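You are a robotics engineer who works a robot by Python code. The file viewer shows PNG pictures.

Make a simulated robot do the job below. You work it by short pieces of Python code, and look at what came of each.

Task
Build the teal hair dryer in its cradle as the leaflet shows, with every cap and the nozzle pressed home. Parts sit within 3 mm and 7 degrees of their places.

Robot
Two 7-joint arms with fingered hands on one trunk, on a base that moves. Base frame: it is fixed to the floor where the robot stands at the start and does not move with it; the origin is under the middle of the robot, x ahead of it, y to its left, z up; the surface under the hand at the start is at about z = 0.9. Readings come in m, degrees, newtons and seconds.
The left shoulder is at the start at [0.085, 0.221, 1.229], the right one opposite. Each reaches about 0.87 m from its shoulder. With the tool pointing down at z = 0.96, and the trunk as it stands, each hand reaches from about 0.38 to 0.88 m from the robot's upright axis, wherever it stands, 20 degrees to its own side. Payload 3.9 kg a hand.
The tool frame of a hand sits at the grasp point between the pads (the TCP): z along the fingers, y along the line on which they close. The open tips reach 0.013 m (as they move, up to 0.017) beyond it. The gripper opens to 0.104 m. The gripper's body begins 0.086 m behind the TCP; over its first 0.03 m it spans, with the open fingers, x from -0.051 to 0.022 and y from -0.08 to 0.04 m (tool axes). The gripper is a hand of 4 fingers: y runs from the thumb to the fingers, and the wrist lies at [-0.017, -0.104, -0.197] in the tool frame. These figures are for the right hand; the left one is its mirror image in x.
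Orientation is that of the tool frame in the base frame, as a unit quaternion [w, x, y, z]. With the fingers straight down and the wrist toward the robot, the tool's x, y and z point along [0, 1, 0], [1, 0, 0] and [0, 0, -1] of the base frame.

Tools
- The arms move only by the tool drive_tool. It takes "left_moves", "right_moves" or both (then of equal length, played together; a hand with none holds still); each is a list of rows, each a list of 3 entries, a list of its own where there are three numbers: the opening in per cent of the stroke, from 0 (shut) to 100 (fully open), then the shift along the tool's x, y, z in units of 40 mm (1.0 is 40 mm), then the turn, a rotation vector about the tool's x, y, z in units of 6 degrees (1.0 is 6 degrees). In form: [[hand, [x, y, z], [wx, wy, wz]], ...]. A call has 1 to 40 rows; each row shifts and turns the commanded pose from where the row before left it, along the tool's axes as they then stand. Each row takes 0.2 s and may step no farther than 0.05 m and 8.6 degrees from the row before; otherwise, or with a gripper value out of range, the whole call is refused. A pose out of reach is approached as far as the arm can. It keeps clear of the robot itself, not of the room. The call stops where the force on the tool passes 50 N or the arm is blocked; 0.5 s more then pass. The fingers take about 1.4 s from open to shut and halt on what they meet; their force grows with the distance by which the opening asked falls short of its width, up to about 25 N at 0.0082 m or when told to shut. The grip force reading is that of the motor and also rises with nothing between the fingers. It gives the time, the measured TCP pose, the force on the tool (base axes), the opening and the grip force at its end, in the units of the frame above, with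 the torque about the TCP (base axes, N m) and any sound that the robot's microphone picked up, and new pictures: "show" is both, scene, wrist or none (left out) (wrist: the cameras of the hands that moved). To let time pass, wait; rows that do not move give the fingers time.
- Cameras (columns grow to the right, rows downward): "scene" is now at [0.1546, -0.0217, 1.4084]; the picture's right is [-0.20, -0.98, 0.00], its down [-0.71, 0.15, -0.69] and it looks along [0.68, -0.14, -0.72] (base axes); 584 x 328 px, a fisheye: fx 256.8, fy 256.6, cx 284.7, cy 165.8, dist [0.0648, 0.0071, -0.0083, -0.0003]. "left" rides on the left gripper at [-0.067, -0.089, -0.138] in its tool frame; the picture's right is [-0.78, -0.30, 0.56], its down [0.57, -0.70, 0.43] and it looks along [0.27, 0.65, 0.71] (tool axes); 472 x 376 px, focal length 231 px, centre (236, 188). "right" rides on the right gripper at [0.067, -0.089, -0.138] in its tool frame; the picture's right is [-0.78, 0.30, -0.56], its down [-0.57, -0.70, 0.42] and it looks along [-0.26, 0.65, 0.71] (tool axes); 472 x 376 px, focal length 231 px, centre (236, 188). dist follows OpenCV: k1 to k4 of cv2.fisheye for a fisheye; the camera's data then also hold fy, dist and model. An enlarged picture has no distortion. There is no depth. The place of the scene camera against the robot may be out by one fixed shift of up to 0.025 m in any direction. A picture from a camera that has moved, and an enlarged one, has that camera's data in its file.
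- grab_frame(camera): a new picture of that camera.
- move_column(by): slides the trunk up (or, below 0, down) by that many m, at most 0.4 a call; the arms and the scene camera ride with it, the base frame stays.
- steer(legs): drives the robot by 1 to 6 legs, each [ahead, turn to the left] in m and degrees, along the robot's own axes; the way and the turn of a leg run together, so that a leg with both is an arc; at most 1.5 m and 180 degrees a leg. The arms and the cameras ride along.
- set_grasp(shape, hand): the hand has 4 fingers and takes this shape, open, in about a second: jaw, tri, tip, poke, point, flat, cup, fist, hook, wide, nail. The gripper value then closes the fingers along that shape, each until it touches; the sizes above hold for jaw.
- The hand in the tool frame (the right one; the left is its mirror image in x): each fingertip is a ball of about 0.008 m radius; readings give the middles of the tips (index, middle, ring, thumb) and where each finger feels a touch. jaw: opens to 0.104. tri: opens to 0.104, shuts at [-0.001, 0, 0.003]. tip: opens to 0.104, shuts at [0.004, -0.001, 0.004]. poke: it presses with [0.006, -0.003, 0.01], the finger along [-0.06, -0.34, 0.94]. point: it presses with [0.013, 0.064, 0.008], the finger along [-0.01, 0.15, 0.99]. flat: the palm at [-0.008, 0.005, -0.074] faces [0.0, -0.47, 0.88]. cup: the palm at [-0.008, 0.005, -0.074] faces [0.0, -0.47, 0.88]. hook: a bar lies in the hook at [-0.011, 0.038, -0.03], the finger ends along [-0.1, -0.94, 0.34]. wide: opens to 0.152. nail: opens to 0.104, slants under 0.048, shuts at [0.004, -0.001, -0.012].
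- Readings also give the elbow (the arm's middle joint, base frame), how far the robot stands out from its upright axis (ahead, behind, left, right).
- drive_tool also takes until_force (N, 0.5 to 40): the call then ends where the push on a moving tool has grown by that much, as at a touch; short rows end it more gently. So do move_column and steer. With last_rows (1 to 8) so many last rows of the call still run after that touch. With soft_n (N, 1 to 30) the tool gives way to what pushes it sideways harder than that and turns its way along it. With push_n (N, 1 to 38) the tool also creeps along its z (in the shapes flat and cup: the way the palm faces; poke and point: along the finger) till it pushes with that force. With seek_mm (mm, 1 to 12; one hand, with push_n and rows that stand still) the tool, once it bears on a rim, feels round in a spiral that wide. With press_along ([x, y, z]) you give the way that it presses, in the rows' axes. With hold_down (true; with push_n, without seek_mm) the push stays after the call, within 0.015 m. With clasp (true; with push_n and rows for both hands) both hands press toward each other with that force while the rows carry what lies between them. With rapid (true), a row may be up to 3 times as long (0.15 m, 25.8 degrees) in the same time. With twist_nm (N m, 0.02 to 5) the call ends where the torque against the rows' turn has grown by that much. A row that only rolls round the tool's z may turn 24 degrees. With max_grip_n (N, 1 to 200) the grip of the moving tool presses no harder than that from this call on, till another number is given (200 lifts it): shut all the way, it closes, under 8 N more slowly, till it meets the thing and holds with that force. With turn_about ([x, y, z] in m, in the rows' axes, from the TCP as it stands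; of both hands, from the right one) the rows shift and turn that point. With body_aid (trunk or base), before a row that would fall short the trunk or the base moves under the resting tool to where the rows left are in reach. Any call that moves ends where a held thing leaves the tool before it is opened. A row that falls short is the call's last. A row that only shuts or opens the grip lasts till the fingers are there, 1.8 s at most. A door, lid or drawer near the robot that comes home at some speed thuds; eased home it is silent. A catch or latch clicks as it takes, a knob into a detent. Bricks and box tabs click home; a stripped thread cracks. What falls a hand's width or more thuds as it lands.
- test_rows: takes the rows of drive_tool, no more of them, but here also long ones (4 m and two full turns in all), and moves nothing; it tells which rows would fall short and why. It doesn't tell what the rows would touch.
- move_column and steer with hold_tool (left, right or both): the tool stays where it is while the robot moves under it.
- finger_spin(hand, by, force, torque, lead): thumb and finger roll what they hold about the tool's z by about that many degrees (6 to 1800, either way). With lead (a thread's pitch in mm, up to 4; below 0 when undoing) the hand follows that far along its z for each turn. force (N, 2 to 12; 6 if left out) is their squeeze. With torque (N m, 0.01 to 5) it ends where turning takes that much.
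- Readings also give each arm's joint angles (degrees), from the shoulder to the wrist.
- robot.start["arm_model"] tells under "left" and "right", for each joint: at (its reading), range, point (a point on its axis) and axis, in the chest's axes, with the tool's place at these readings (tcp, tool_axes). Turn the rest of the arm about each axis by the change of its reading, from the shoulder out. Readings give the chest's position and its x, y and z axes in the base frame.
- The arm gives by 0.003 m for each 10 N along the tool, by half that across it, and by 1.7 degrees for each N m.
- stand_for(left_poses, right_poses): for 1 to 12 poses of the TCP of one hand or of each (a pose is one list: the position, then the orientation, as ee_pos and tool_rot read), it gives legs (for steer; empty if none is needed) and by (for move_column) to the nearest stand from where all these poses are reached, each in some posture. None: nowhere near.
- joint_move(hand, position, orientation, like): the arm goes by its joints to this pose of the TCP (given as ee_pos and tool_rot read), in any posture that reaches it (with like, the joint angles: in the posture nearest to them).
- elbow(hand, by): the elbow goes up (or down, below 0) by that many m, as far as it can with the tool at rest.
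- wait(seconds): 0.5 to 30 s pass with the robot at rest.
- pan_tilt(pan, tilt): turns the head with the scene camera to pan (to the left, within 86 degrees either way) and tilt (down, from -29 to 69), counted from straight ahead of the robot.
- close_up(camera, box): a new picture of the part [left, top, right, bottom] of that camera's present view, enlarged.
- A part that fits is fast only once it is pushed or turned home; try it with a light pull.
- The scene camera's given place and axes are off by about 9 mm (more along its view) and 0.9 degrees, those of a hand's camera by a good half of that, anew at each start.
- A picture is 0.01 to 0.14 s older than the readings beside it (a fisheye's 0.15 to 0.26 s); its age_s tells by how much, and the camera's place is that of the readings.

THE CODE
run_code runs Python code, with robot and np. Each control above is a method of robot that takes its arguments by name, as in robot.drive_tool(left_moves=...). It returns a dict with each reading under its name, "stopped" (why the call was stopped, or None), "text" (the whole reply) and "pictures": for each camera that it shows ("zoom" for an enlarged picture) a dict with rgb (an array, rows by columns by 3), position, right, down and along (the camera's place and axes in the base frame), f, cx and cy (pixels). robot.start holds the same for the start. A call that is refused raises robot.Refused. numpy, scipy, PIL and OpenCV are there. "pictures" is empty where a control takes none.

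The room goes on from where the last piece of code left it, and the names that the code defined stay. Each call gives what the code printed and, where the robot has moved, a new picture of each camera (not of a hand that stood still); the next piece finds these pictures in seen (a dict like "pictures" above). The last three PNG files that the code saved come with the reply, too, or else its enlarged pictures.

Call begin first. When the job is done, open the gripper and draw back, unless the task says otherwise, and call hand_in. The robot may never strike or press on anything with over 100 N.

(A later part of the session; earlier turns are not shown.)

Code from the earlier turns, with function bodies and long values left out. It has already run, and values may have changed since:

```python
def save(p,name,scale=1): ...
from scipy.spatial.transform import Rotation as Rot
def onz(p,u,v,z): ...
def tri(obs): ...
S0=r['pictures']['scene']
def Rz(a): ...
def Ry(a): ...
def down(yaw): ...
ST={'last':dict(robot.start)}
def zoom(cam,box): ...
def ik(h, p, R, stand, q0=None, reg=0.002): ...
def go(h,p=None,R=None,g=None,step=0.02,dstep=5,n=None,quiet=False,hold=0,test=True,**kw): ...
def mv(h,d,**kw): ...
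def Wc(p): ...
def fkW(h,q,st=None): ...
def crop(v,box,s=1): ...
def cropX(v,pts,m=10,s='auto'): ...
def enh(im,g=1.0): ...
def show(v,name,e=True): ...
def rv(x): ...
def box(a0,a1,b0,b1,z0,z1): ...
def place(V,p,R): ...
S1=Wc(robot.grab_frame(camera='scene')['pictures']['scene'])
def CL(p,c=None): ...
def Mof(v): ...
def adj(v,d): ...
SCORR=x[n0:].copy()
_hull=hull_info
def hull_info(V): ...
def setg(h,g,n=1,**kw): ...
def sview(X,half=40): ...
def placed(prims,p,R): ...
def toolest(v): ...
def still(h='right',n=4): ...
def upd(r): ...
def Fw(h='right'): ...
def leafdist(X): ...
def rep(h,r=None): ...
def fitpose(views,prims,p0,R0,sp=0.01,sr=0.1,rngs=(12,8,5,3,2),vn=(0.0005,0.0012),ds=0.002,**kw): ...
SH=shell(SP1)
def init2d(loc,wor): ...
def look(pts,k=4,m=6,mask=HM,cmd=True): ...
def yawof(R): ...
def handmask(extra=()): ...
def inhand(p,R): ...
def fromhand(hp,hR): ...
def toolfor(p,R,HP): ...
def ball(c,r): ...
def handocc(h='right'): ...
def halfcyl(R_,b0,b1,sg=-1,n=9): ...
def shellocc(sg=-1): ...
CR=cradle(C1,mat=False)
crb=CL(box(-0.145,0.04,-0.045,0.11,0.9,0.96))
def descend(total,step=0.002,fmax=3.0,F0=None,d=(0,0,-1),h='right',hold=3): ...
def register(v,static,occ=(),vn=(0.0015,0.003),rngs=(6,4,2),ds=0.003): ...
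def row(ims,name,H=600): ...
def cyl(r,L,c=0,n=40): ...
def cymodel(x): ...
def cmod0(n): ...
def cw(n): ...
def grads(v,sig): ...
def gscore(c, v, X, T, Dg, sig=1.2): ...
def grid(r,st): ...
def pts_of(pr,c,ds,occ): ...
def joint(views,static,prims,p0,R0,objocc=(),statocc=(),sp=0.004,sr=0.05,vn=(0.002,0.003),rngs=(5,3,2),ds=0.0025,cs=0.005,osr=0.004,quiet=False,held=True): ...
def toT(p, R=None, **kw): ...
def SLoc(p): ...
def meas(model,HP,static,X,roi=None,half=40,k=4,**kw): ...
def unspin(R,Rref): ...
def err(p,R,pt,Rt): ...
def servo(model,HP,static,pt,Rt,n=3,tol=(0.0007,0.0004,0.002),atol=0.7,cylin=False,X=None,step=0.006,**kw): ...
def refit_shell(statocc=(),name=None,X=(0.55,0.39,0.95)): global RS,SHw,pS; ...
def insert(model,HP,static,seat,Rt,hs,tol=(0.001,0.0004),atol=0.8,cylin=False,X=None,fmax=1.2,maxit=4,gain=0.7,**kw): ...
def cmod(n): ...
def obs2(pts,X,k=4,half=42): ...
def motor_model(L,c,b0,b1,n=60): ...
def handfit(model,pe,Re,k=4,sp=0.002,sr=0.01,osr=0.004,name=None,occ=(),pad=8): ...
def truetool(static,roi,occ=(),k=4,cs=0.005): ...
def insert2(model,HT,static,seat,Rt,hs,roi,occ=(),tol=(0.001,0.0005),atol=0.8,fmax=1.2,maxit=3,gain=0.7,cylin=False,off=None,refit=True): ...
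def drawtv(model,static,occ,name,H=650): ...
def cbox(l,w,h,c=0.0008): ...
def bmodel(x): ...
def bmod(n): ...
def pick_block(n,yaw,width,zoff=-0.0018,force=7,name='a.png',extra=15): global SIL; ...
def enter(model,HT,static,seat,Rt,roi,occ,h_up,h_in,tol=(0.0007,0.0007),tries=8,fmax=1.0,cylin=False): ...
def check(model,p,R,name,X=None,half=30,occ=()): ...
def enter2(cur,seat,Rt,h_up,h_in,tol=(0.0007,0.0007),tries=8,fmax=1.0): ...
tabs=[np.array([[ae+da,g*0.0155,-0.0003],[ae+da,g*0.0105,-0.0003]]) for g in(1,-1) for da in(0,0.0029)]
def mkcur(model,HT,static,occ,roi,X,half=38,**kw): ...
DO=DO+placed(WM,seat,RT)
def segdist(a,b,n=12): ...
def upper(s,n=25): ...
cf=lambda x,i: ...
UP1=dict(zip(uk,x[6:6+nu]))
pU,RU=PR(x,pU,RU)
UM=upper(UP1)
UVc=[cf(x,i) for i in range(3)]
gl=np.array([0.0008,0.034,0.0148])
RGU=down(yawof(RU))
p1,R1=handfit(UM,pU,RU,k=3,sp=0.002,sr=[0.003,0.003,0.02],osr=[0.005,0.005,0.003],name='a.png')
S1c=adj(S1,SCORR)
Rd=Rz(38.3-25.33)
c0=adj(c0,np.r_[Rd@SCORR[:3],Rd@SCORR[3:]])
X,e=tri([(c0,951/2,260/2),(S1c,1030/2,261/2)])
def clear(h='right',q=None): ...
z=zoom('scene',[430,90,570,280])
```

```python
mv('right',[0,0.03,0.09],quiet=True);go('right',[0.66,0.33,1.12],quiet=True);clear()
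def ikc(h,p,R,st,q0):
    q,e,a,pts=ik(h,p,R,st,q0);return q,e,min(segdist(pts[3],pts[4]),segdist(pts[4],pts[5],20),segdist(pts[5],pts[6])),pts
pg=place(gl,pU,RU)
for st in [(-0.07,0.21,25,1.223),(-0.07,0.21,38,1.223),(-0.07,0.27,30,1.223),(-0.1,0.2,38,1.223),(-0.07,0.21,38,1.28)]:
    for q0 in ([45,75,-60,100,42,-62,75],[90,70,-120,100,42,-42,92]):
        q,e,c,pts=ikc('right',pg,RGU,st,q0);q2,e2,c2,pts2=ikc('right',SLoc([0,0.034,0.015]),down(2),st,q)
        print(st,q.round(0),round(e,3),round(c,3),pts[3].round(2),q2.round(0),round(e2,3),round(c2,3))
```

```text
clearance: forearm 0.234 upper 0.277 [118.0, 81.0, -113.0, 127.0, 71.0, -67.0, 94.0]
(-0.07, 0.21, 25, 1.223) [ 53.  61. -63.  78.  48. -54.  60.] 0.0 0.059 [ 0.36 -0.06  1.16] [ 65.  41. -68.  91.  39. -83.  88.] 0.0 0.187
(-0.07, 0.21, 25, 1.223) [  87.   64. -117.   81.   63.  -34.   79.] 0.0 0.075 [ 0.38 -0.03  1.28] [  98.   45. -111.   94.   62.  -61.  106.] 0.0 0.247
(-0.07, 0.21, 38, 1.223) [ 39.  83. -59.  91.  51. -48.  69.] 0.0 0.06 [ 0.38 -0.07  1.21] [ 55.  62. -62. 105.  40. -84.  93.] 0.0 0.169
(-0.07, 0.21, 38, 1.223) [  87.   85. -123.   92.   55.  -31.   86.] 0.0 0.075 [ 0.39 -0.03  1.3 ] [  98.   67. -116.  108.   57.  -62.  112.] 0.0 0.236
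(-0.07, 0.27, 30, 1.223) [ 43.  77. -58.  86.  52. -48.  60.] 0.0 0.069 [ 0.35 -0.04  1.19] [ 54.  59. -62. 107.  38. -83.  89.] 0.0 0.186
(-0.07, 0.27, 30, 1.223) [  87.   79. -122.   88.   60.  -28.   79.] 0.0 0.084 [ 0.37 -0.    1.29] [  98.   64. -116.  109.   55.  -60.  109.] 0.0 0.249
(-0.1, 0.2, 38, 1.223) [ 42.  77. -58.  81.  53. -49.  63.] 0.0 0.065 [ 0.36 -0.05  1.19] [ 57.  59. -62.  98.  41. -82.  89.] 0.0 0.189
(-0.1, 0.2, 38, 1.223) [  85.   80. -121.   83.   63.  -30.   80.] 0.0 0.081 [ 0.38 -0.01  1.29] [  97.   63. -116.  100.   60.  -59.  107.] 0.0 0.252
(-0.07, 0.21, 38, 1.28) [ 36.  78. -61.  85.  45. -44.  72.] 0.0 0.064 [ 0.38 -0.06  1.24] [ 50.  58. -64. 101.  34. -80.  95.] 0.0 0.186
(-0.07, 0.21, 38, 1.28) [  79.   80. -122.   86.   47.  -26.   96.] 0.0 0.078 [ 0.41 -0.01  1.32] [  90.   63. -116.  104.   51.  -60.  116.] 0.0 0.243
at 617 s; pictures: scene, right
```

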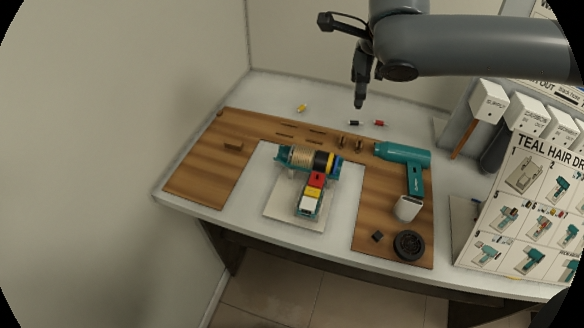

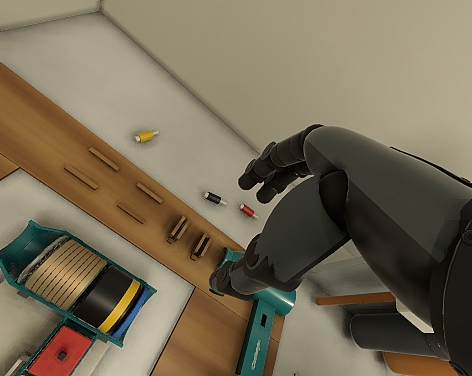

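```python
gl=np.array([0.0008,0.048,0.0148])
go('right',place(gl,pU,RU)+[0,0,0.09],RGU,g=70,quiet=True);upd(robot.elbow(hand='right',by=0.05));clear()
go('right',place(gl,pU,RU)+[0,0,0.035],hold=2);clear()
p1,R1=handfit(UM,pU,RU,k=3,sp=0.002,sr=[0.003,0.003,0.02],osr=[0.005,0.005,0.003]);print(((p1-pU)*1000).round(1));assert np.linalg.norm(p1-pU)<0.006
go('right',place(gl,p1,R1)+[0,0,0.008],step=0.007,hold=2);clear()
p1,R1=handfit(UM,p1,R1,k=3,sp=0.002,sr=[0.003,0.003,0.02],osr=0.003,name='a.png');print(((p1-pU)*1000).round(1))
```

```text
clearance: forearm 0.111 upper 0.279 [123.0, 89.0, -146.0, 120.0, 53.0, -41.0, 91.0]
right p [0.7348 0.1951 0.9532] err [-0.6 -0.3 -0.2] F [-0.   0.1  0.2] w 0.0747 gf 0.0 elb [ 0.45 -0.06  1.33] leaf 0.24  
 clearance: forearm 0.078 upper 0.241 [105.0, 87.0, -135.0, 117.0, 43.0, -40.0, 98.0]
n [387] med [0.19]
pose [0.7398 0.1473 0.9044] [ 0.06 -0.15  5.83] sd [0.09 0.07 0.12] [0.08 0.11 0.05]
[ 0.4 -0.3  0.9]
right p [0.7367 0.1928 0.9257] err [ 1.  -2.3 -1.5] F [ 0.2 -0.  -0.3] w 0.0747 gf 0.1 elb [ 0.45 -0.06  1.31] leaf 0.22  
 clearance: forearm 0.062 upper 0.220 [95.0, 87.0, -127.0, 115.0, 39.0, -40.0, 99.0]
n [376] med [0.32]
pose [0.7389 0.1479 0.9044] [ 0.02 -0.1   5.8 ] sd [0.08 0.06 0.11] [0.07 0.11 0.05]
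[-0.5  0.3  0.9]
at 623 s; pictures: scene, right, a.png
```

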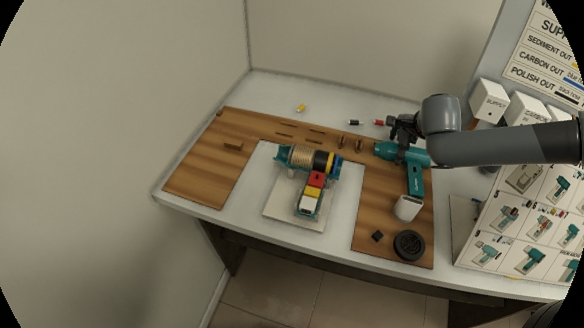

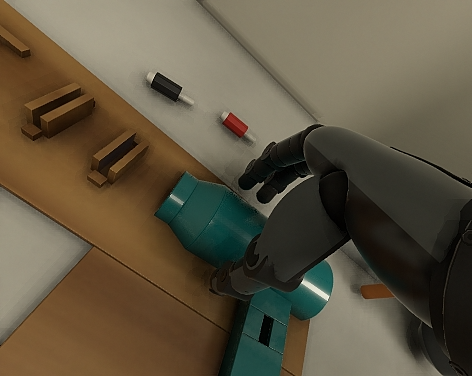

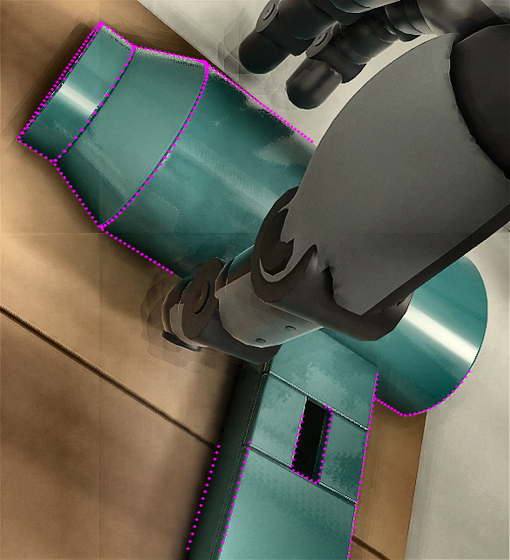

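```python
upd(robot.elbow(hand='right',by=0.03));clear()
go('right',place(gl+[0,0,0.0005],p1,R1),step=0.003,hold=3);clear()
setg('right',61,max_grip_n=10);rep('right');setg('right',0,max_grip_n=10);still();rep('right')
mv('right',[0,0,0.01],step=0.002,hold=3)
p2,R2=handfit(UM,p1+[0,0,0.01],R1,k=3,sp=0.002,sr=0.03,osr=0.003,name='a.png');HT=inhand(p2,R2);print(HT[0])
```

```text
clearance: forearm 0.071 upper 0.240 [108.0, 82.0, -144.0, 114.0, 36.0, -35.0, 108.0]
right p [0.7346 0.1952 0.9177] err [-0.2 -0.5 -2. ] F [-0.2 -0.1  0. ] w 0.0747 gf 0.1 elb [ 0.46 -0.05  1.33] leaf 0.23  
 clearance: forearm 0.068 upper 0.227 [103.0, 83.0, -138.0, 114.0, 36.0, -37.0, 106.0]
right p [0.7341 0.1952 0.9181] err [-0.7 -0.5 -1.6] F [ 0.3 -0.   0.5] w 0.064 gf 0.2 elb [ 0.46 -0.05  1.33] leaf 0.23 [None, [-0.0127, 0.0403, 0.013], None, None] 
right p [0.7349 0.1953 0.9194] err [ 0.1 -0.4 -0.3] F [-0.1 -0.2  1. ] w 0.0541 gf 9.7 elb [ 0.46 -0.05  1.33] leaf 0.23 [[0.0094, 0.0307, 0.0049], [-0.0115, 0.0301, 0.0048], None, [-0.0004, -0.029, 0.0035]] 
right p [0.7331 0.1972 0.9292] err [-1.7  1.5 -0.5] F [-0.1  0.3 -0.3] w 0.0536 gf 9.6 elb [ 0.45 -0.06  1.32] leaf 0.22 [[0.0094, 0.0305, 0.0047], [-0.0115, 0.0302, 0.005], None, [-0.0008, -0.0292, 0.0029]] 
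n [405] med [0.39]
pose [0.7401 0.1464 0.9129] [ 0.21 -0.38  5.46] sd [0.09 0.06 0.13] [0.08 0.16 0.06]
[-0.0496  0.0004  0.0168]
at 631 s; pictures: scene, right, a.png
```

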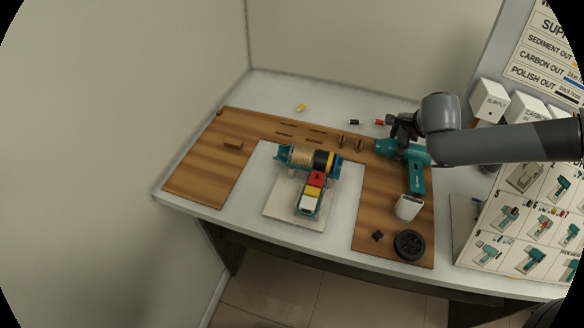

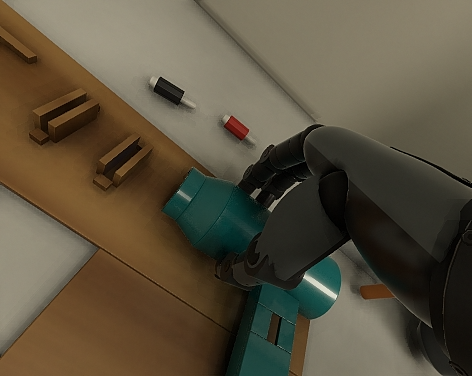

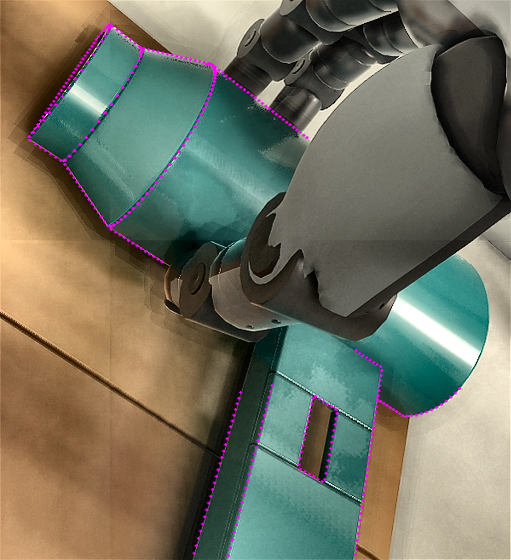

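```python
mv('right',[0,0.005,0.095],step=0.01,quiet=True)
RS=Rz(1.7);pS=np.array([0.5912,0.3691,0.953]);SHw=placed(SH,pS,RS)
go('right',*toolfor(pS+[0,0,0.055],RS,HT),step=0.012,hold=1,quiet=True)
go('right',*toolfor(pS+[0,0,0.04],RS,HT),step=0.008,hold=2);clear()
STAT=placed(SH+tabs,pS,RS)+CR;SOC=DO+placed(shellocc(),pS,RS)
roiU=np.r_[CL(box(-0.1,0.04,-0.042,0.09,0.908,0.955)),place(box(-0.03,0.03,0.1,0.108,-0.02,0),pS,RS)]
p4,R4,dr=meas(UM,HT,STAT,SLoc([-0.07,0.02,0]),roi=roiU,statocc=SOC,half=45,sr=0.02,objocc=UM[:4],k=3.5);dr('a.png',H=700);err(p4,R4,pS,RS)
```

```text
right p [0.5911 0.4187 1.0079] err [ 1.9 -0.  -1.7] F [-0.3  0.3 -0.3] w 0.0534 gf 10.2 elb [0.5  0.08 1.35] leaf 0.23 [[0.0104, 0.0301, 0.0043], [-0.011, 0.0303, 0.0056], None, [0.0, -0.0285, 0.0041]] 
 clearance: forearm 0.222 upper 0.230 [107.0, 58.0, -111.0, 126.0, 60.0, -72.0, 121.0]
[('0s', 296, 304, 0.49), ('0o', 532, 564, 0.43), ('1s', 709, 734, 0.38), ('1o', 541, 620, 0.32)] cam [[-0.1, -0.8, -1.6, 0.2, -0.0, 0.1], [1.4, 1.9, -0.6, -0.2, 0.1, -0.1]]
 pose [0.5907 0.3698 0.9913] [0.3  0.96 1.1 ] sd [0.12 0.09 0.18] [0.08 0.1  0.04]
 tool-cmd [ 0.  -0.2 -1.8] read-cmd [ 1.9 -0.  -1.7] fk-cmd [-0.5  0.4 -0.6]
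 ERR mm [-0.52  0.71 38.26] deg [ 0.31  0.95 -0.61]
at 639 s; pictures: scene, right, a.png
```

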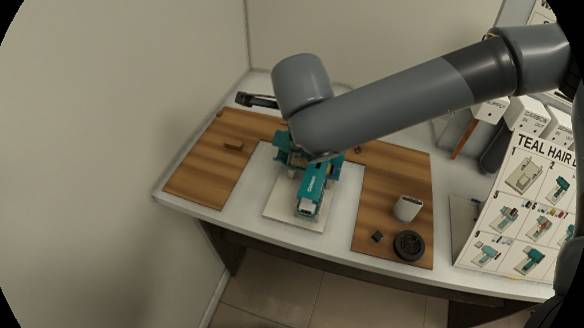

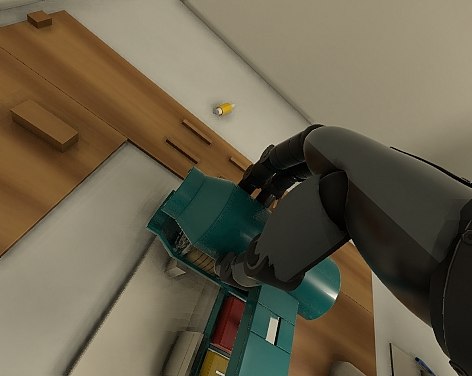

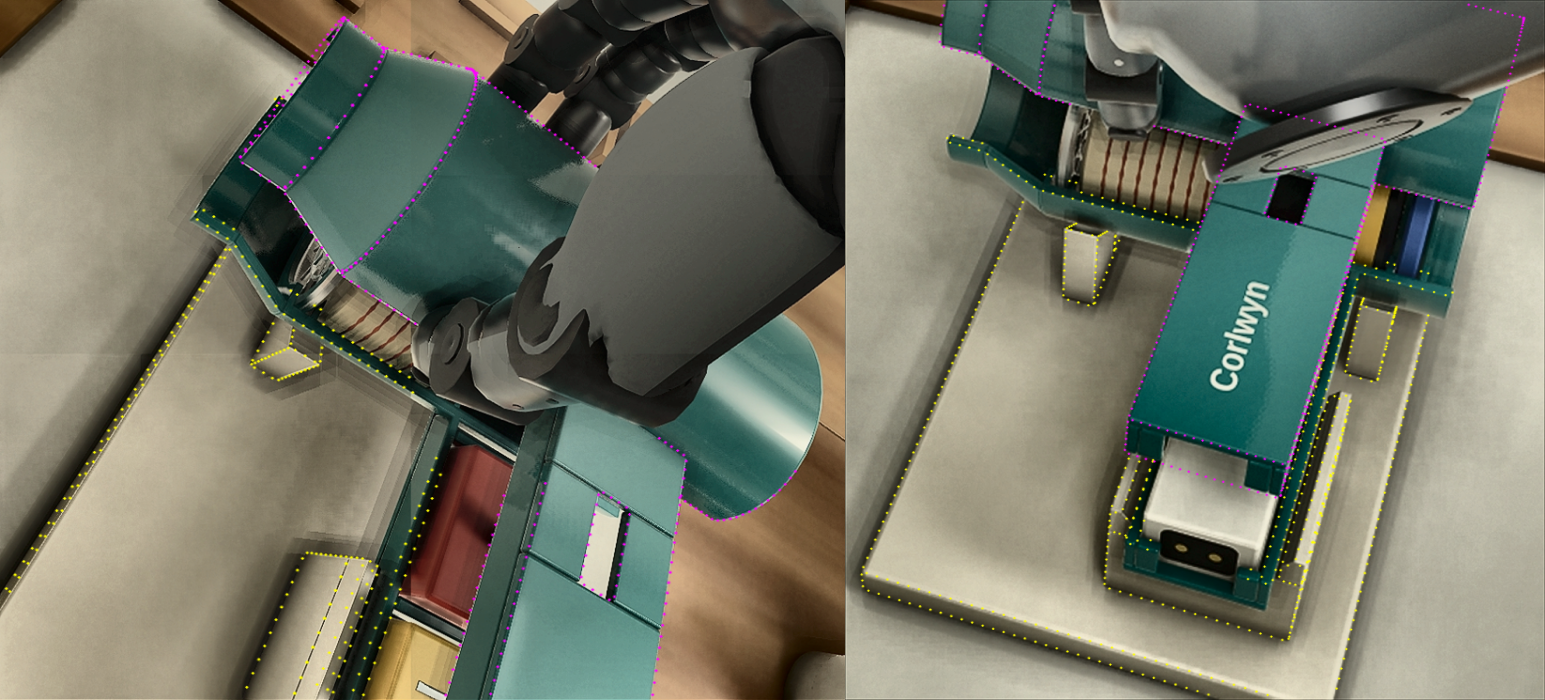

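```python
_hull2=hull_info
def hull_info(V):
    if len(V)==2: return None,None
    ed,eq=_hull(V);n=len(V)
    if n==9: ed=[e for e in ed if (e[0],e[1]) not in((0,2),(4,6))]
    if n==50: ed=[e for e in ed if not(np.linalg.norm(V[e[0]]-V[e[1]])>0.04 and {e[0],e[1]} in({0,48},{1,49},{0,24},{25,49}))]
    return ed,eq
UM=upper(UP1);UM[3]=np.r_[UM[3],UM[3].mean(0,keepdims=True)];print([len(V) for V in UM])
pt,Rr=ST['true'];HT=(Rr.T@(p4-pt),Rr.T@R4)
XU=SLoc([-0.07,0.02,0])
p4,R4,dr=meas(UM,HT,STAT,XU,roi=roiU,statocc=SOC,half=45,sr=0.02,objocc=UM[:4],k=3.5,rngs=(8,6,4,3,2),osr=0.002);dr('a.png',H=800);err(p4,R4,pS,RS)
```

```text
[50, 50, 50, 9, 2, 2, 2, 2]
[('0s', 289, 304, 0.44), ('0o', 510, 528, 0.43), ('1s', 703, 734, 0.35), ('1o', 522, 588, 0.3)] cam [[-0.2, -0.8, -1.6, 0.2, -0.0, 0.1], [1.8, 1.7, -0.3, -0.2, 0.1, -0.0]]
 pose [0.5906 0.3698 0.9913] [0.33 1.01 1.13] sd [0.12 0.09 0.18] [0.08 0.1  0.04]
 tool-cmd [-0.  -0.2 -1.8] read-cmd [ 1.9 -0.  -1.7] fk-cmd [-0.5  0.4 -0.6]
 ERR mm [-0.6   0.72 38.34] deg [ 0.34  1.01 -0.57]
at 639 s; pictures: a.png
```

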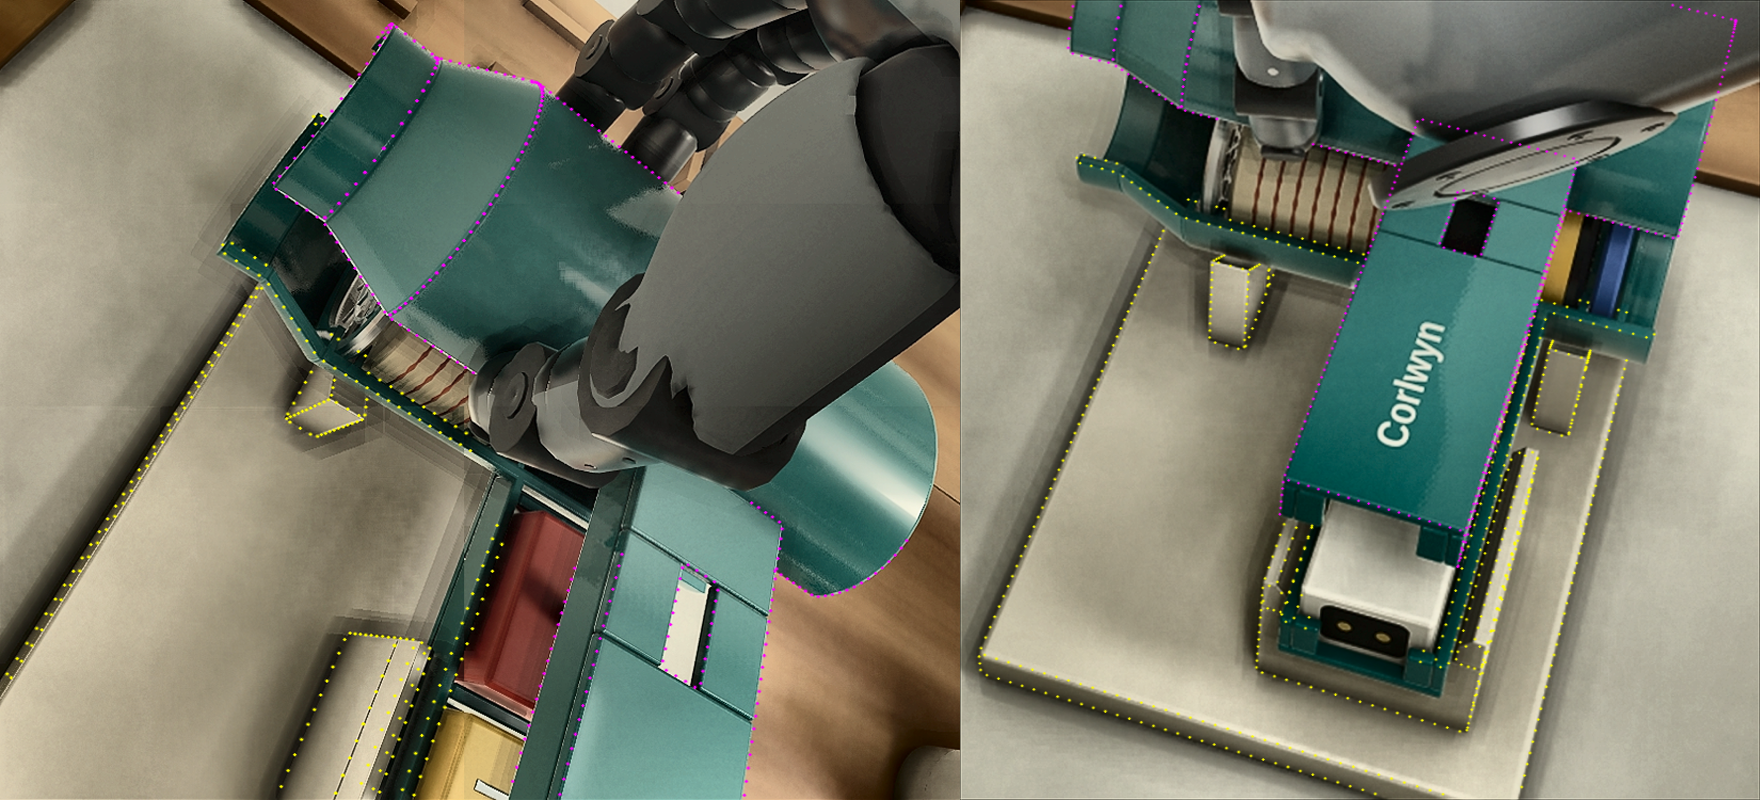

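```python
def updHT(p,R):
    pt,Rr=ST['true'];return (Rr.T@(p-pt),Rr.T@R)
HT=updHT(p4,R4);HP=inhand(p4,R4)
def ustep(h,gain=0.7,n=3,tol=(0.0006,0.0005),atol=0.35,F0=np.zeros(3)):
    global HP,HT
    for i in range(n):
        go('right',*toolfor(pS+[0,0,h],RS,HP),step=0.004,dstep=2,hold=4,quiet=True);F=Fw()-F0
        p,R=mkcur(UM,HT,STAT,SOC,roiU,XU,half=45,objocc=UM[:4],k=3.5,osr=0.002)()
        e=RS.T@(p-pS);a=np.degrees(Rot.from_matrix(RS.T@R).as_rotvec());eh=RS.T@(place(np.array([-0.117,0,0]),p,R)-SLoc([-0.117,0,0]))
        print('h %.1f'%(h*1000),'e',(e*1000).round(2),'a',a.round(2),'handle',(eh*1000).round(1),'F',F.round(1))
        if F[2]>1.3: return True
        N=inhand(p,R);HP=(HP[0]+gain*(N[0]-HP[0]),HP[1]@rv(gain*Rot.from_matrix(HP[1].T@N[1]).as_rotvec()));HT=updHT(p,R)
        if (abs(e[:2])<tol).all() and abs(a).max()<atol: break
    return False
F0=still('right',8)
for h in [0.028,0.02,0.017]:
    if ustep(h,F0=F0): break
ST['dr']('a.png',H=700)
```

```text
h 28.0 e [ 0.53  0.34 28.04] a [ 1.32 -0.81  0.75] handle [ 0.5 -1.2 26.4] F [-0.2  0.1  0.3]
h 28.0 e [-0.12 -0.44 28.09] a [ 0.04 -0.25  0.02] handle [-0.1 -0.5 27.6] F [ 0.2 -0.   0.4]
h 20.0 e [ 0.08  0.06 21.26] a [-0.27 -0.21 -0.43] handle [ 0.1  0.9 20.8] F [ 0.  -0.1  0.1]
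h 20.0 e [ 0.35  0.65 19.96] a [-0.11  0.38 -0.05] handle [ 0.3  0.7 20.7] F [-0.1  0.1  0.3]
h 20.0 e [-0.39  0.22 19.4 ] a [-0.16  0.3  -0.11] handle [-0.4  0.4 20. ] F [ 0.2 -0.3  0.4]
h 17.0 e [-0.96 -0.05 17.12] a [ 0.08 -0.16 -0.06] handle [-1.   0.1 16.8] F [-0.1  0.3  0.1]
h 17.0 e [-0.42 -0.88 17.07] a [-0.   -0.4   0.03] handle [-0.4 -0.9 16.2] F [-0.2 -0.   0.1]
h 17.0 e [-0.11  0.38 16.57] a [0.25 0.25 0.04] handle [-0.1  0.3 17.1] F [ 0.1 -0.1  0.1]
at 650 s; pictures: scene, right, a.png
```

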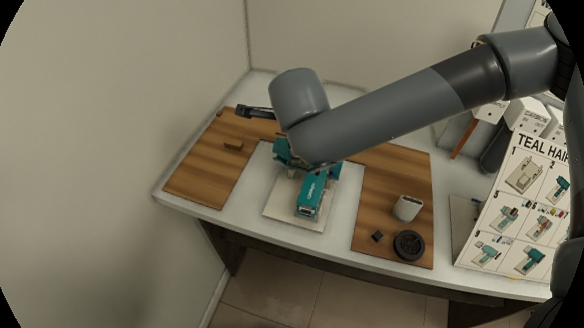

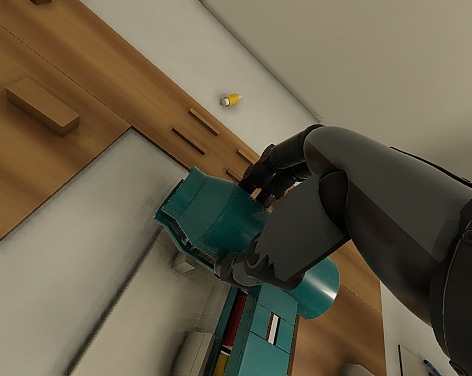

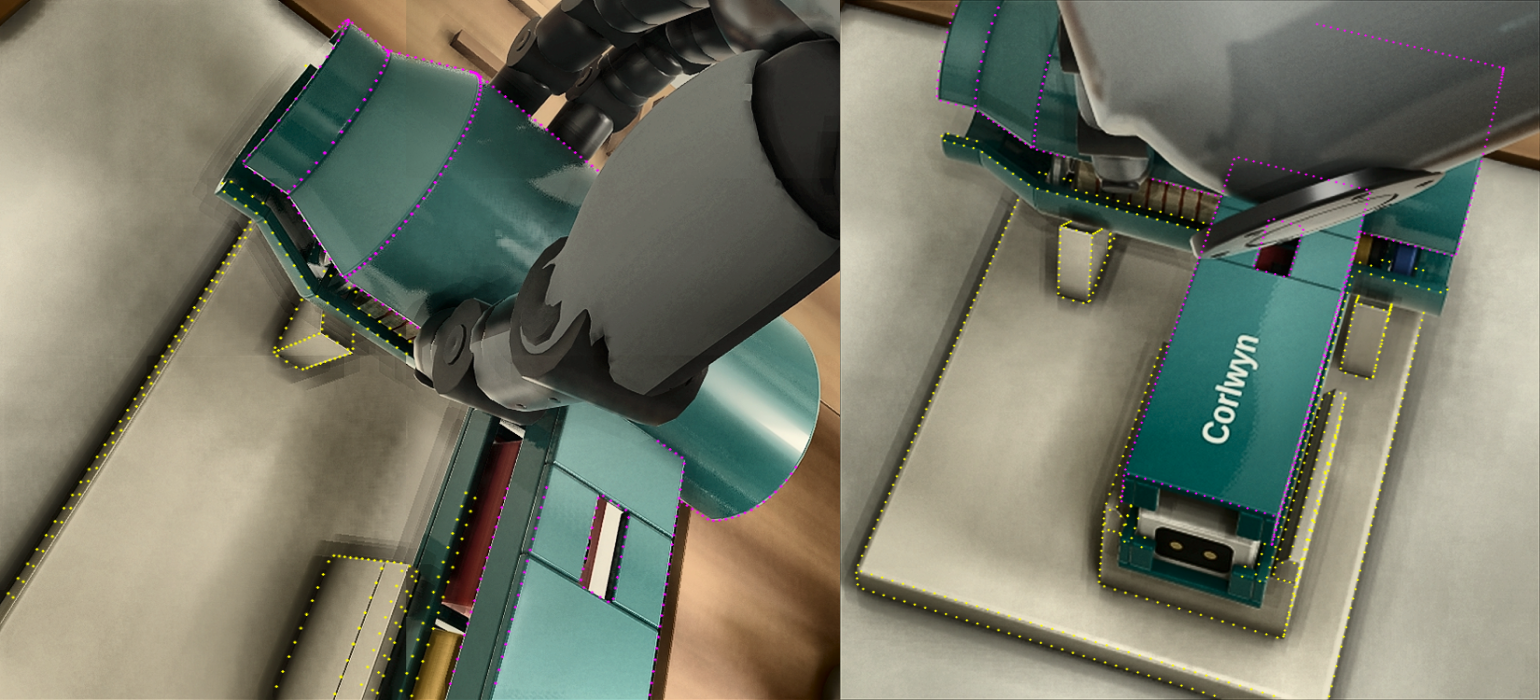

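```python
for h in [0.0145,0.0125,0.0105,0.009,0.0075,0.006]:
    hit=ustep(h,F0=F0,n=3,gain=0.6,atol=0.5,tol=(0.0008,0.0006))
    if hit: break
ST['dr']('a.png',H=650);rep('right')
```

```text
h 14.5 e [-0.32  0.32 14.83] a [-0.15  0.29 -0.07] handle [-0.3  0.5 15.4] F [ 0.1 -0.1  0.1]
h 12.5 e [-0.02  0.49 12.3 ] a [ 0.27 -0.23 -0.01] handle [-0.   0.5 11.8] F [-0.2 -0.   0. ]
h 10.5 e [ 0.09 -0.4  10.49] a [-0.27  0.1  -0.15] handle [ 0.1 -0.1 10.7] F [-0.2  0.1  0.4]
h 9.0 e [ 0.14 -1.47 10.05] a [-0.83  0.06 -0.27] handle [ 0.1 -0.9 10.2] F [-0.2  0.4  0.7]
h 9.0 e [-0.53 -0.31  9.82] a [-1.08  0.06  0.27] handle [-0.5 -0.9  9.9] F [-0.1 -0.1  0.6]
h 9.0 e [0.25 0.15 8.43] a [ 0.92 -0.04 -0.14] handle [0.2 0.4 8.3] F [-0.1 -0.2  0.1]
h 7.5 e [0.54 0.9  7.42] a [ 0.5  -0.13  0.22] handle [0.5 0.5 7.1] F [0.1 0.2 0.1]
h 7.5 e [-0.51  0.47  7.2 ] a [ 0.44  0.16 -0.16] handle [-0.5  0.8  7.5] F [-0.1 -0.1  0.1]
h 6.0 e [-0.38  0.34  6.21] a [-0.02  0.01 -0.14] handle [-0.4  0.6  6.2] F [ 0.1 -0.  -0. ]
right p [0.5882 0.419  0.9764] err [-1.9  0.9  1. ] F [ 0.1 -0.  -0.6] w 0.0531 gf 9.7 elb [0.51 0.09 1.34] leaf 0.22 [[0.0098, 0.0294, 0.0052], [-0.0115, 0.0298, 0.0051], None, [0.0002, -0.0288, 0.0037]]
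at 660 s; pictures: scene, right, a.png
```

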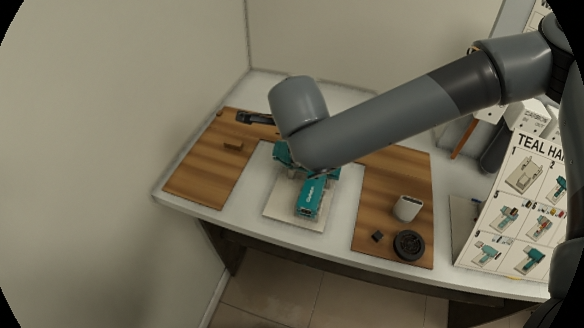

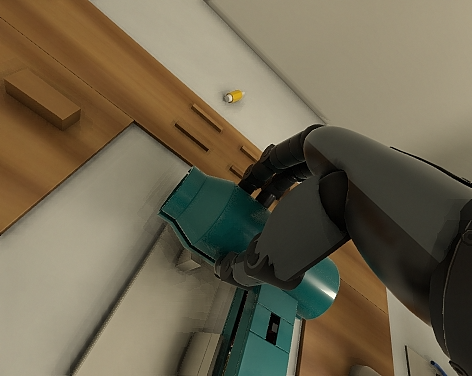

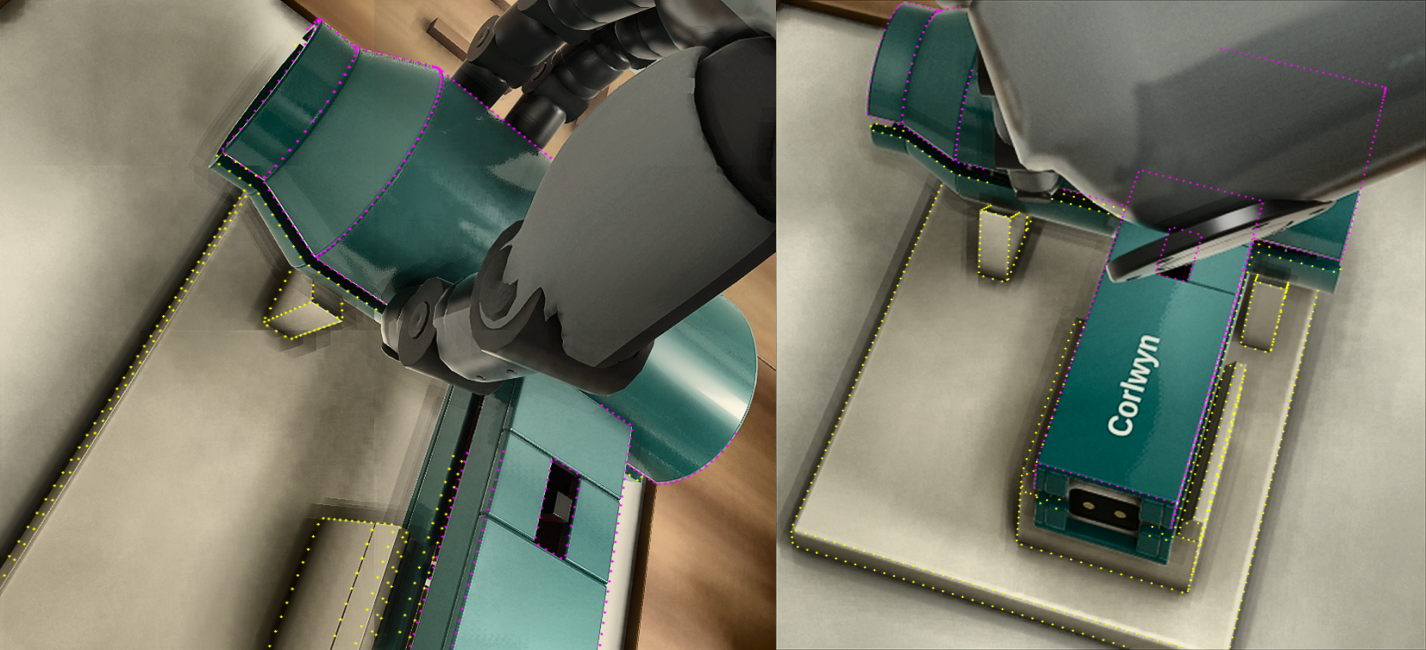

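```python
for h in [0.004,0.0025,0.0012]:
    hit=ustep(h,F0=F0,n=4,gain=0.6,atol=0.3,tol=(0.0004,0.0004) if h<0.002 else (0.0007,0.0007))
    if hit: break
if not hit: descend(0.004,0.001,1.5,F0,hold=4)
p,R=mkcur(UM,HT,STAT,SOC,roiU,XU,half=45,objocc=UM[:4],k=3.5,osr=0.001)();err(p,R,pS,RS);rep('right')
row([enh(cropX(ST['vv'][0],place(box(-0.035,0.025,0.05,0.112,-0.015,0.02),pS,RS))['rgb']),enh(sview(SLoc([-0.08,0,0]),28)['rgb'])],'a.png',650)
```

```text
h 4.0 e [ 0.86 -0.38  2.91] a [1.33 0.23 0.68] handle [ 0.9 -1.8  3.4] F [0.  0.4 0.2]
h 4.0 e [-0.34 -0.07  2.31] a [ 0.84  0.27 -0.05] handle [-0.3  0.   2.9] F [-0.1 -0.2  0.4]
h 4.0 e [-0.32 -0.14  3.78] a [ 0.52 -0.07 -0.07] handle [-0.3 -0.   3.6] F [ 0.2 -0.2  0.3]
h 4.0 e [ 0.03 -1.09  3.65] a [ 0.23 -0.06 -0.16] handle [ 0.  -0.8  3.5] F [ 0.1 -0.1  0.2]
h 2.5 e [0.55 0.29 2.33] a [-0.29  0.4  -0.27] handle [0.6 0.8 3.2] F [ 0.1 -0.1  0.1]
h 2.5 e [ 0.21 -0.08  3.  ] a [-0.6  -0.26  0.21] handle [ 0.2 -0.5  2.5] F [ 0.1 -0.   0.4]
h 2.5 e [0.   0.41 1.12] a [ 0.31 -0.28  0.52] handle [ 0.  -0.6  0.5] F [-0.3  0.3 -0. ]
h 2.5 e [-0.08  0.41  2.28] a [ 0.55 -0.28 -0.35] handle [-0.1  1.1  1.7] F [0.2 0.1 0.3]
h 1.2 e [0.01 0.22 1.72] a [-0.34  0.06 -0.32] handle [0.  0.9 1.8] F [ 0.1 -0.2 -0.2]
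h 1.2 e [0.07 0.27 1.49] a [-0.06  0.04  0.13] handle [0.1 0.  1.6] F [ 0.3  0.1 -0.1]
  1.0 F [ 0.1 -0.2 -0.2] err [-0.2 -0.7 -0.6] w 0.0531
  2.0 F [ 0.1 -0.2  0.3] err [-0.6  0.4 -0.4] w 0.0531
  3.0 F [-0.2 -0.3  2.6] err [0.4 0.3 0.1] w 0.0531
 ERR mm [ 1.22  0.96 -0.6 ] deg [-0.21  0.63  0.09]
right p [0.5902 0.4189 0.9688] err [0.4 0.3 0.1] F [-0.2 -0.2  1.9] w 0.0531 gf 10.0 elb [0.5  0.1  1.34] leaf 0.22 [[0.0097, 0.0304, 0.0048], [-0.0108, 0.0297, 0.0045], None, [0.0001, -0.0286, 0.0035]]
at 678 s; pictures: scene, right, a.png
```

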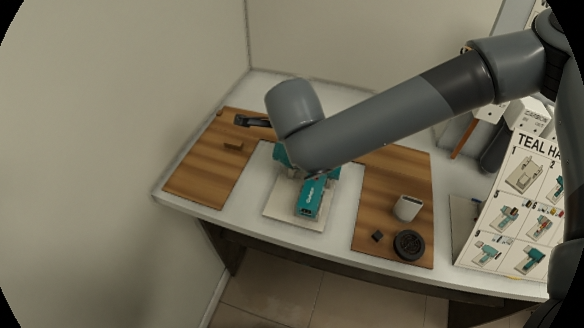

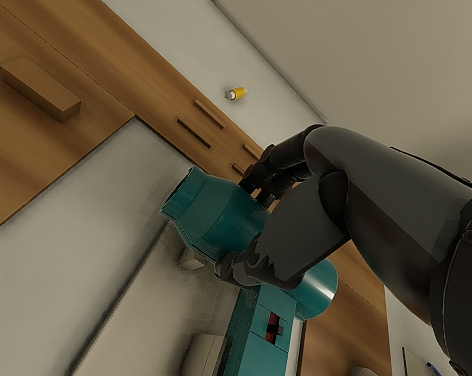

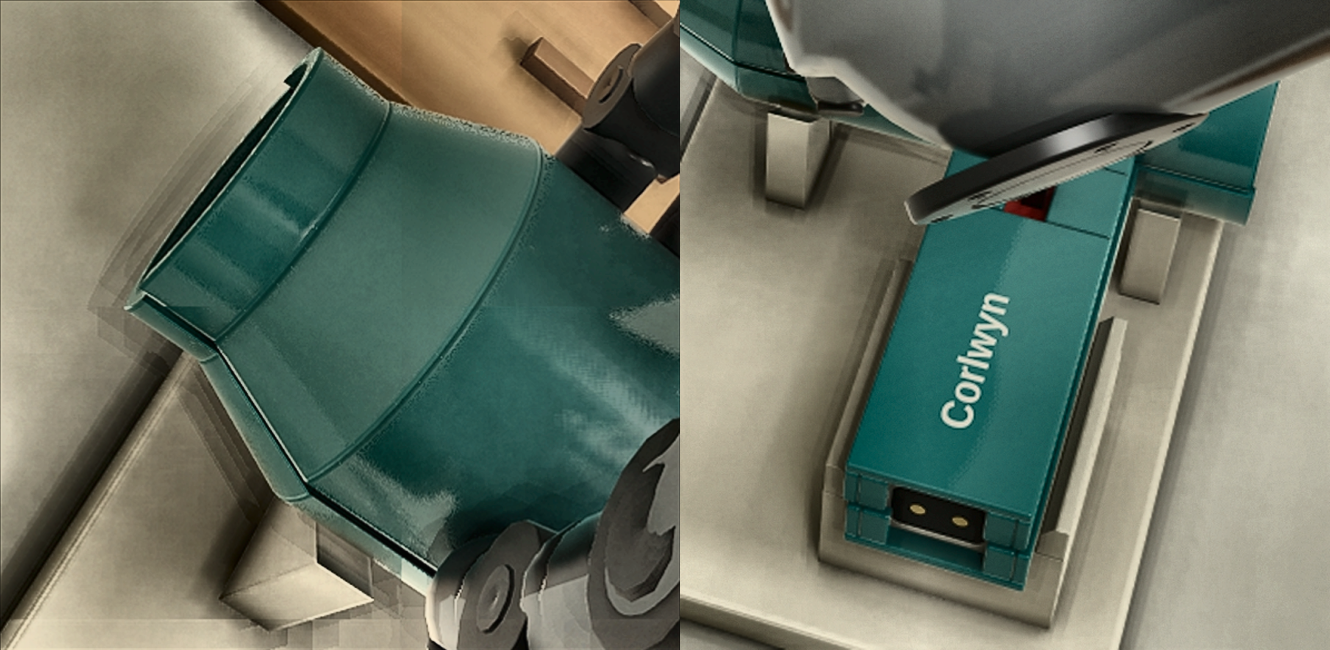

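```python
mv('right',[-0.0007,-0.0003,0.0006],hold=3)
setg('right',68);still('right',2);rep('right')
mv('right',[0,0,0.035],step=0.006,quiet=True);mv('right',[0,0,0.03],quiet=True,g=100)
go('right',[0.64,0.28,1.02],down(85),dstep=6,hold=2);clear()
DB_=place(box(-0.137,0.033,-0.046,0.108,-0.031,0.031),pS,RS)
w1=look(np.r_[DB_,crb],4,mask=None);w2=sview(SLoc([-0.045,0.025,0]),38)
show(cropX(w1,DB_),'a.png');show(crop(w2,[0,0,584,584],1.6),'b.png')
```

```text
right p [0.5887 0.4174 0.9707] err [-0.4 -0.8  1.4] F [-0.3 -0.1  1. ] w 0.0535 gf 9.8 elb [0.5  0.1  1.34] leaf 0.22 [[0.0095, 0.0306, 0.0049], [-0.0106, 0.0308, 0.005], None, [0.0001, -0.0288, 0.0043]] 
right p [0.5888 0.4175 0.9704] err [-0.3 -0.8  1.1] F [-0.6 -0.1  0. ] w 0.0723 gf 0.1 elb [0.5  0.1  1.34] leaf 0.22  
right p [0.6397 0.2808 1.0208] err [-0.3  0.8  0.8] F [-0.1 -0.5 -0. ] w 0.103 gf 0.1 elb [ 0.43 -0.08  1.34] leaf 0.25  
 clearance: forearm 0.123 upper 0.256 [105.0, 92.0, -111.0, 117.0, 124.0, -37.0, -33.0]
at 687 s; pictures: scene, right, a.png, b.png
```

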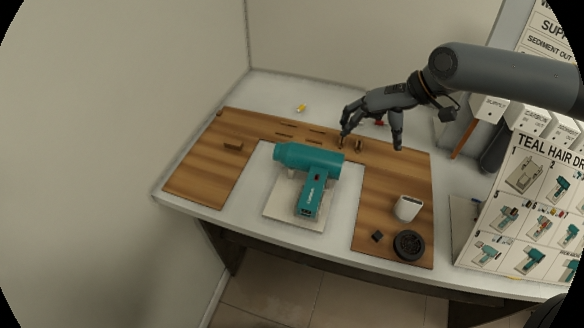

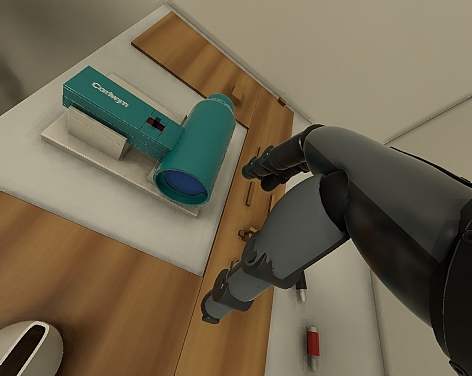

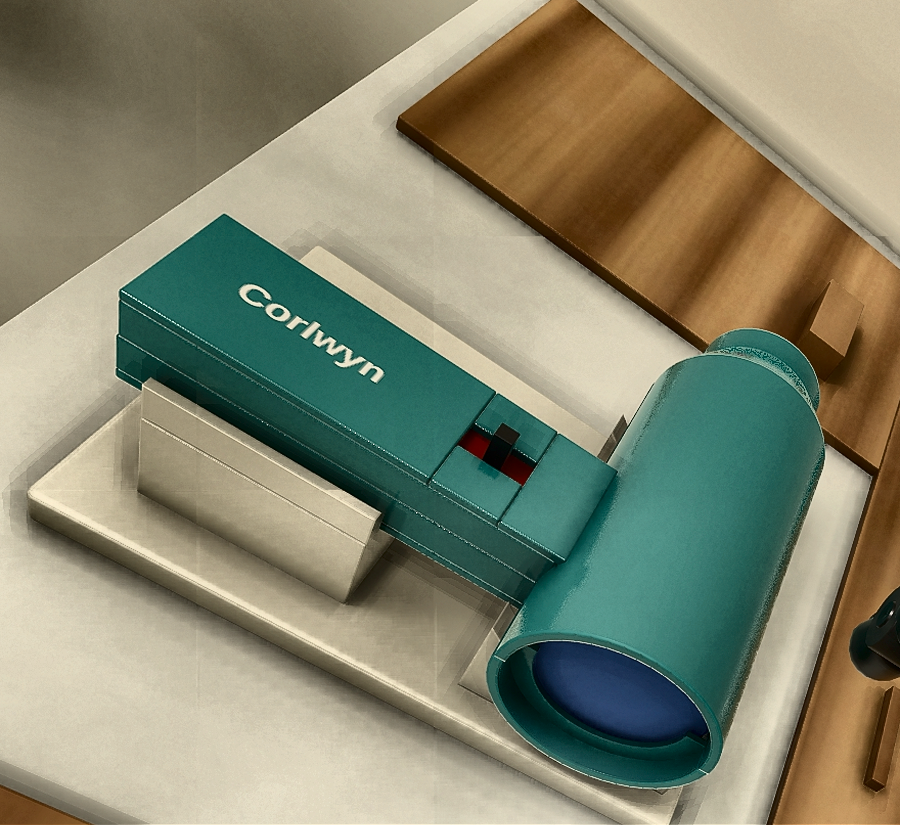

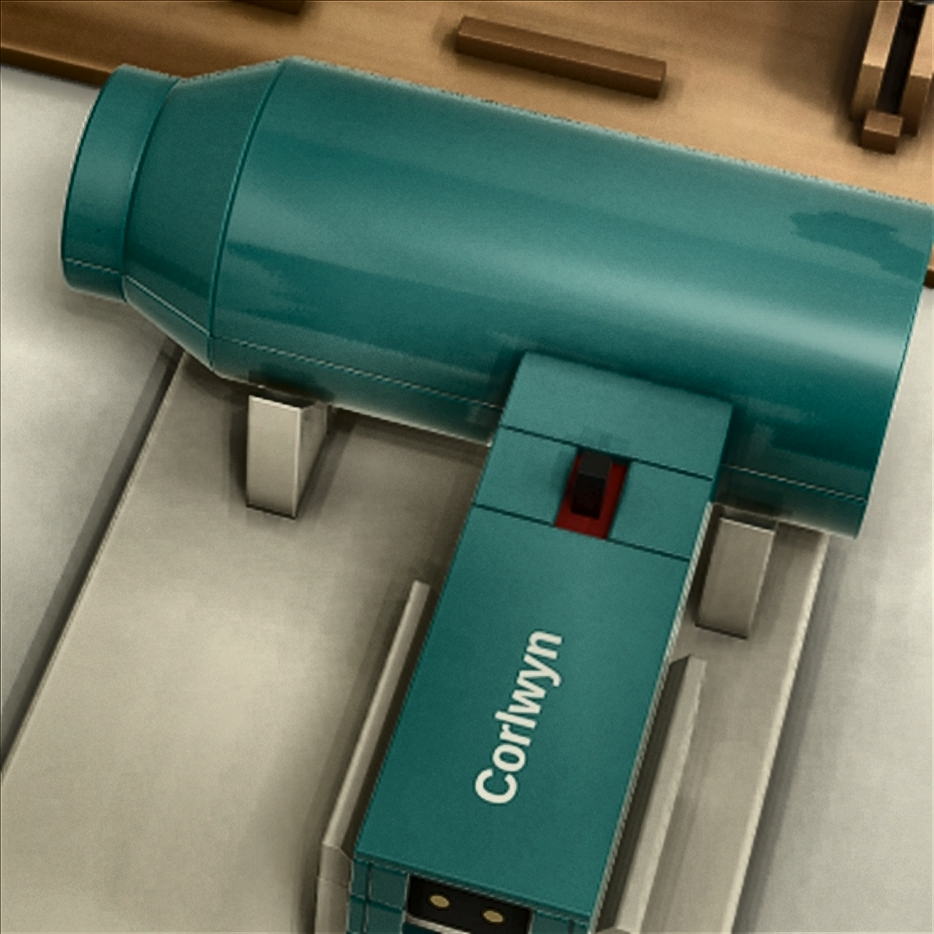

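```python
go('right',[0.62,0.27,1.05],down(70),quiet=True)
KB=box(0.43,0.58,0.09,0.25,0.903,0.96)
go('right',[0.57,0.24,1.03],Ry(25)@down(20),hold=2);clear()
KV=[look(KB,4,mask=handmask(),cmd=False)]
KV.append(sview([0.5,0.17,0.92],36))
go('right',[0.58,0.23,1.03],Ry(30)@down(65),hold=2);clear()
KV.append(look(KB,4,mask=handmask(),cmd=False))
row([enh(v['rgb']) for v in KV],'a.png',640)
```

```text
right p [0.5691 0.24   1.0299] err [-0.9 -0.  -0.1] F [ 0.1 -0.1  0. ] w 0.103 gf 0.1 elb [ 0.4  -0.1   1.35] leaf 0.28  
 clearance: forearm 0.164 upper 0.282 [117.0, 100.0, -121.0, 136.0, 92.0, -57.0, 62.0]
right p [0.5765 0.2294 1.0301] err [-3.5 -0.6  0.1] F [-0.   0.3  0.3] w 0.103 gf 0.0 elb [ 0.41 -0.1   1.34] leaf 0.27  
 clearance: forearm 0.098 upper 0.268 [107.0, 97.0, -114.0, 115.0, 138.0, -54.0, -15.0]
at 693 s; pictures: scene, right
```

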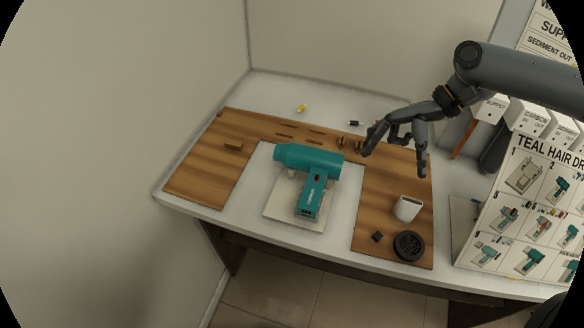

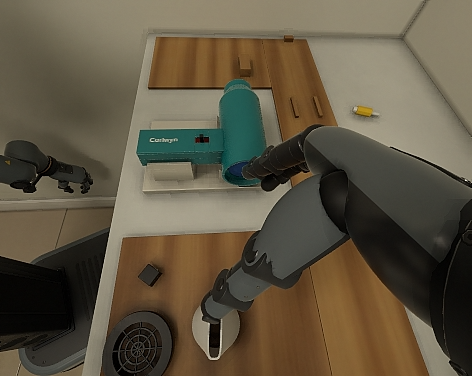

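```python
print([v['rgb'].shape for v in KV])
K0=crop(KV[0],[0,0,9999,9999],'auto');K1=crop(KV[1],[0,0,9999,9999],1.55);K2=crop(KV[2],[0,0,9999,9999],'auto')
show(K0,'a1.png');show(K1,'b1.png');show(K2,'c1.png')
```

```text
[(676, 932, 3), (584, 584, 3), (616, 888, 3)]
at 693 s; pictures: a1.png, b1.png, c1.png
```

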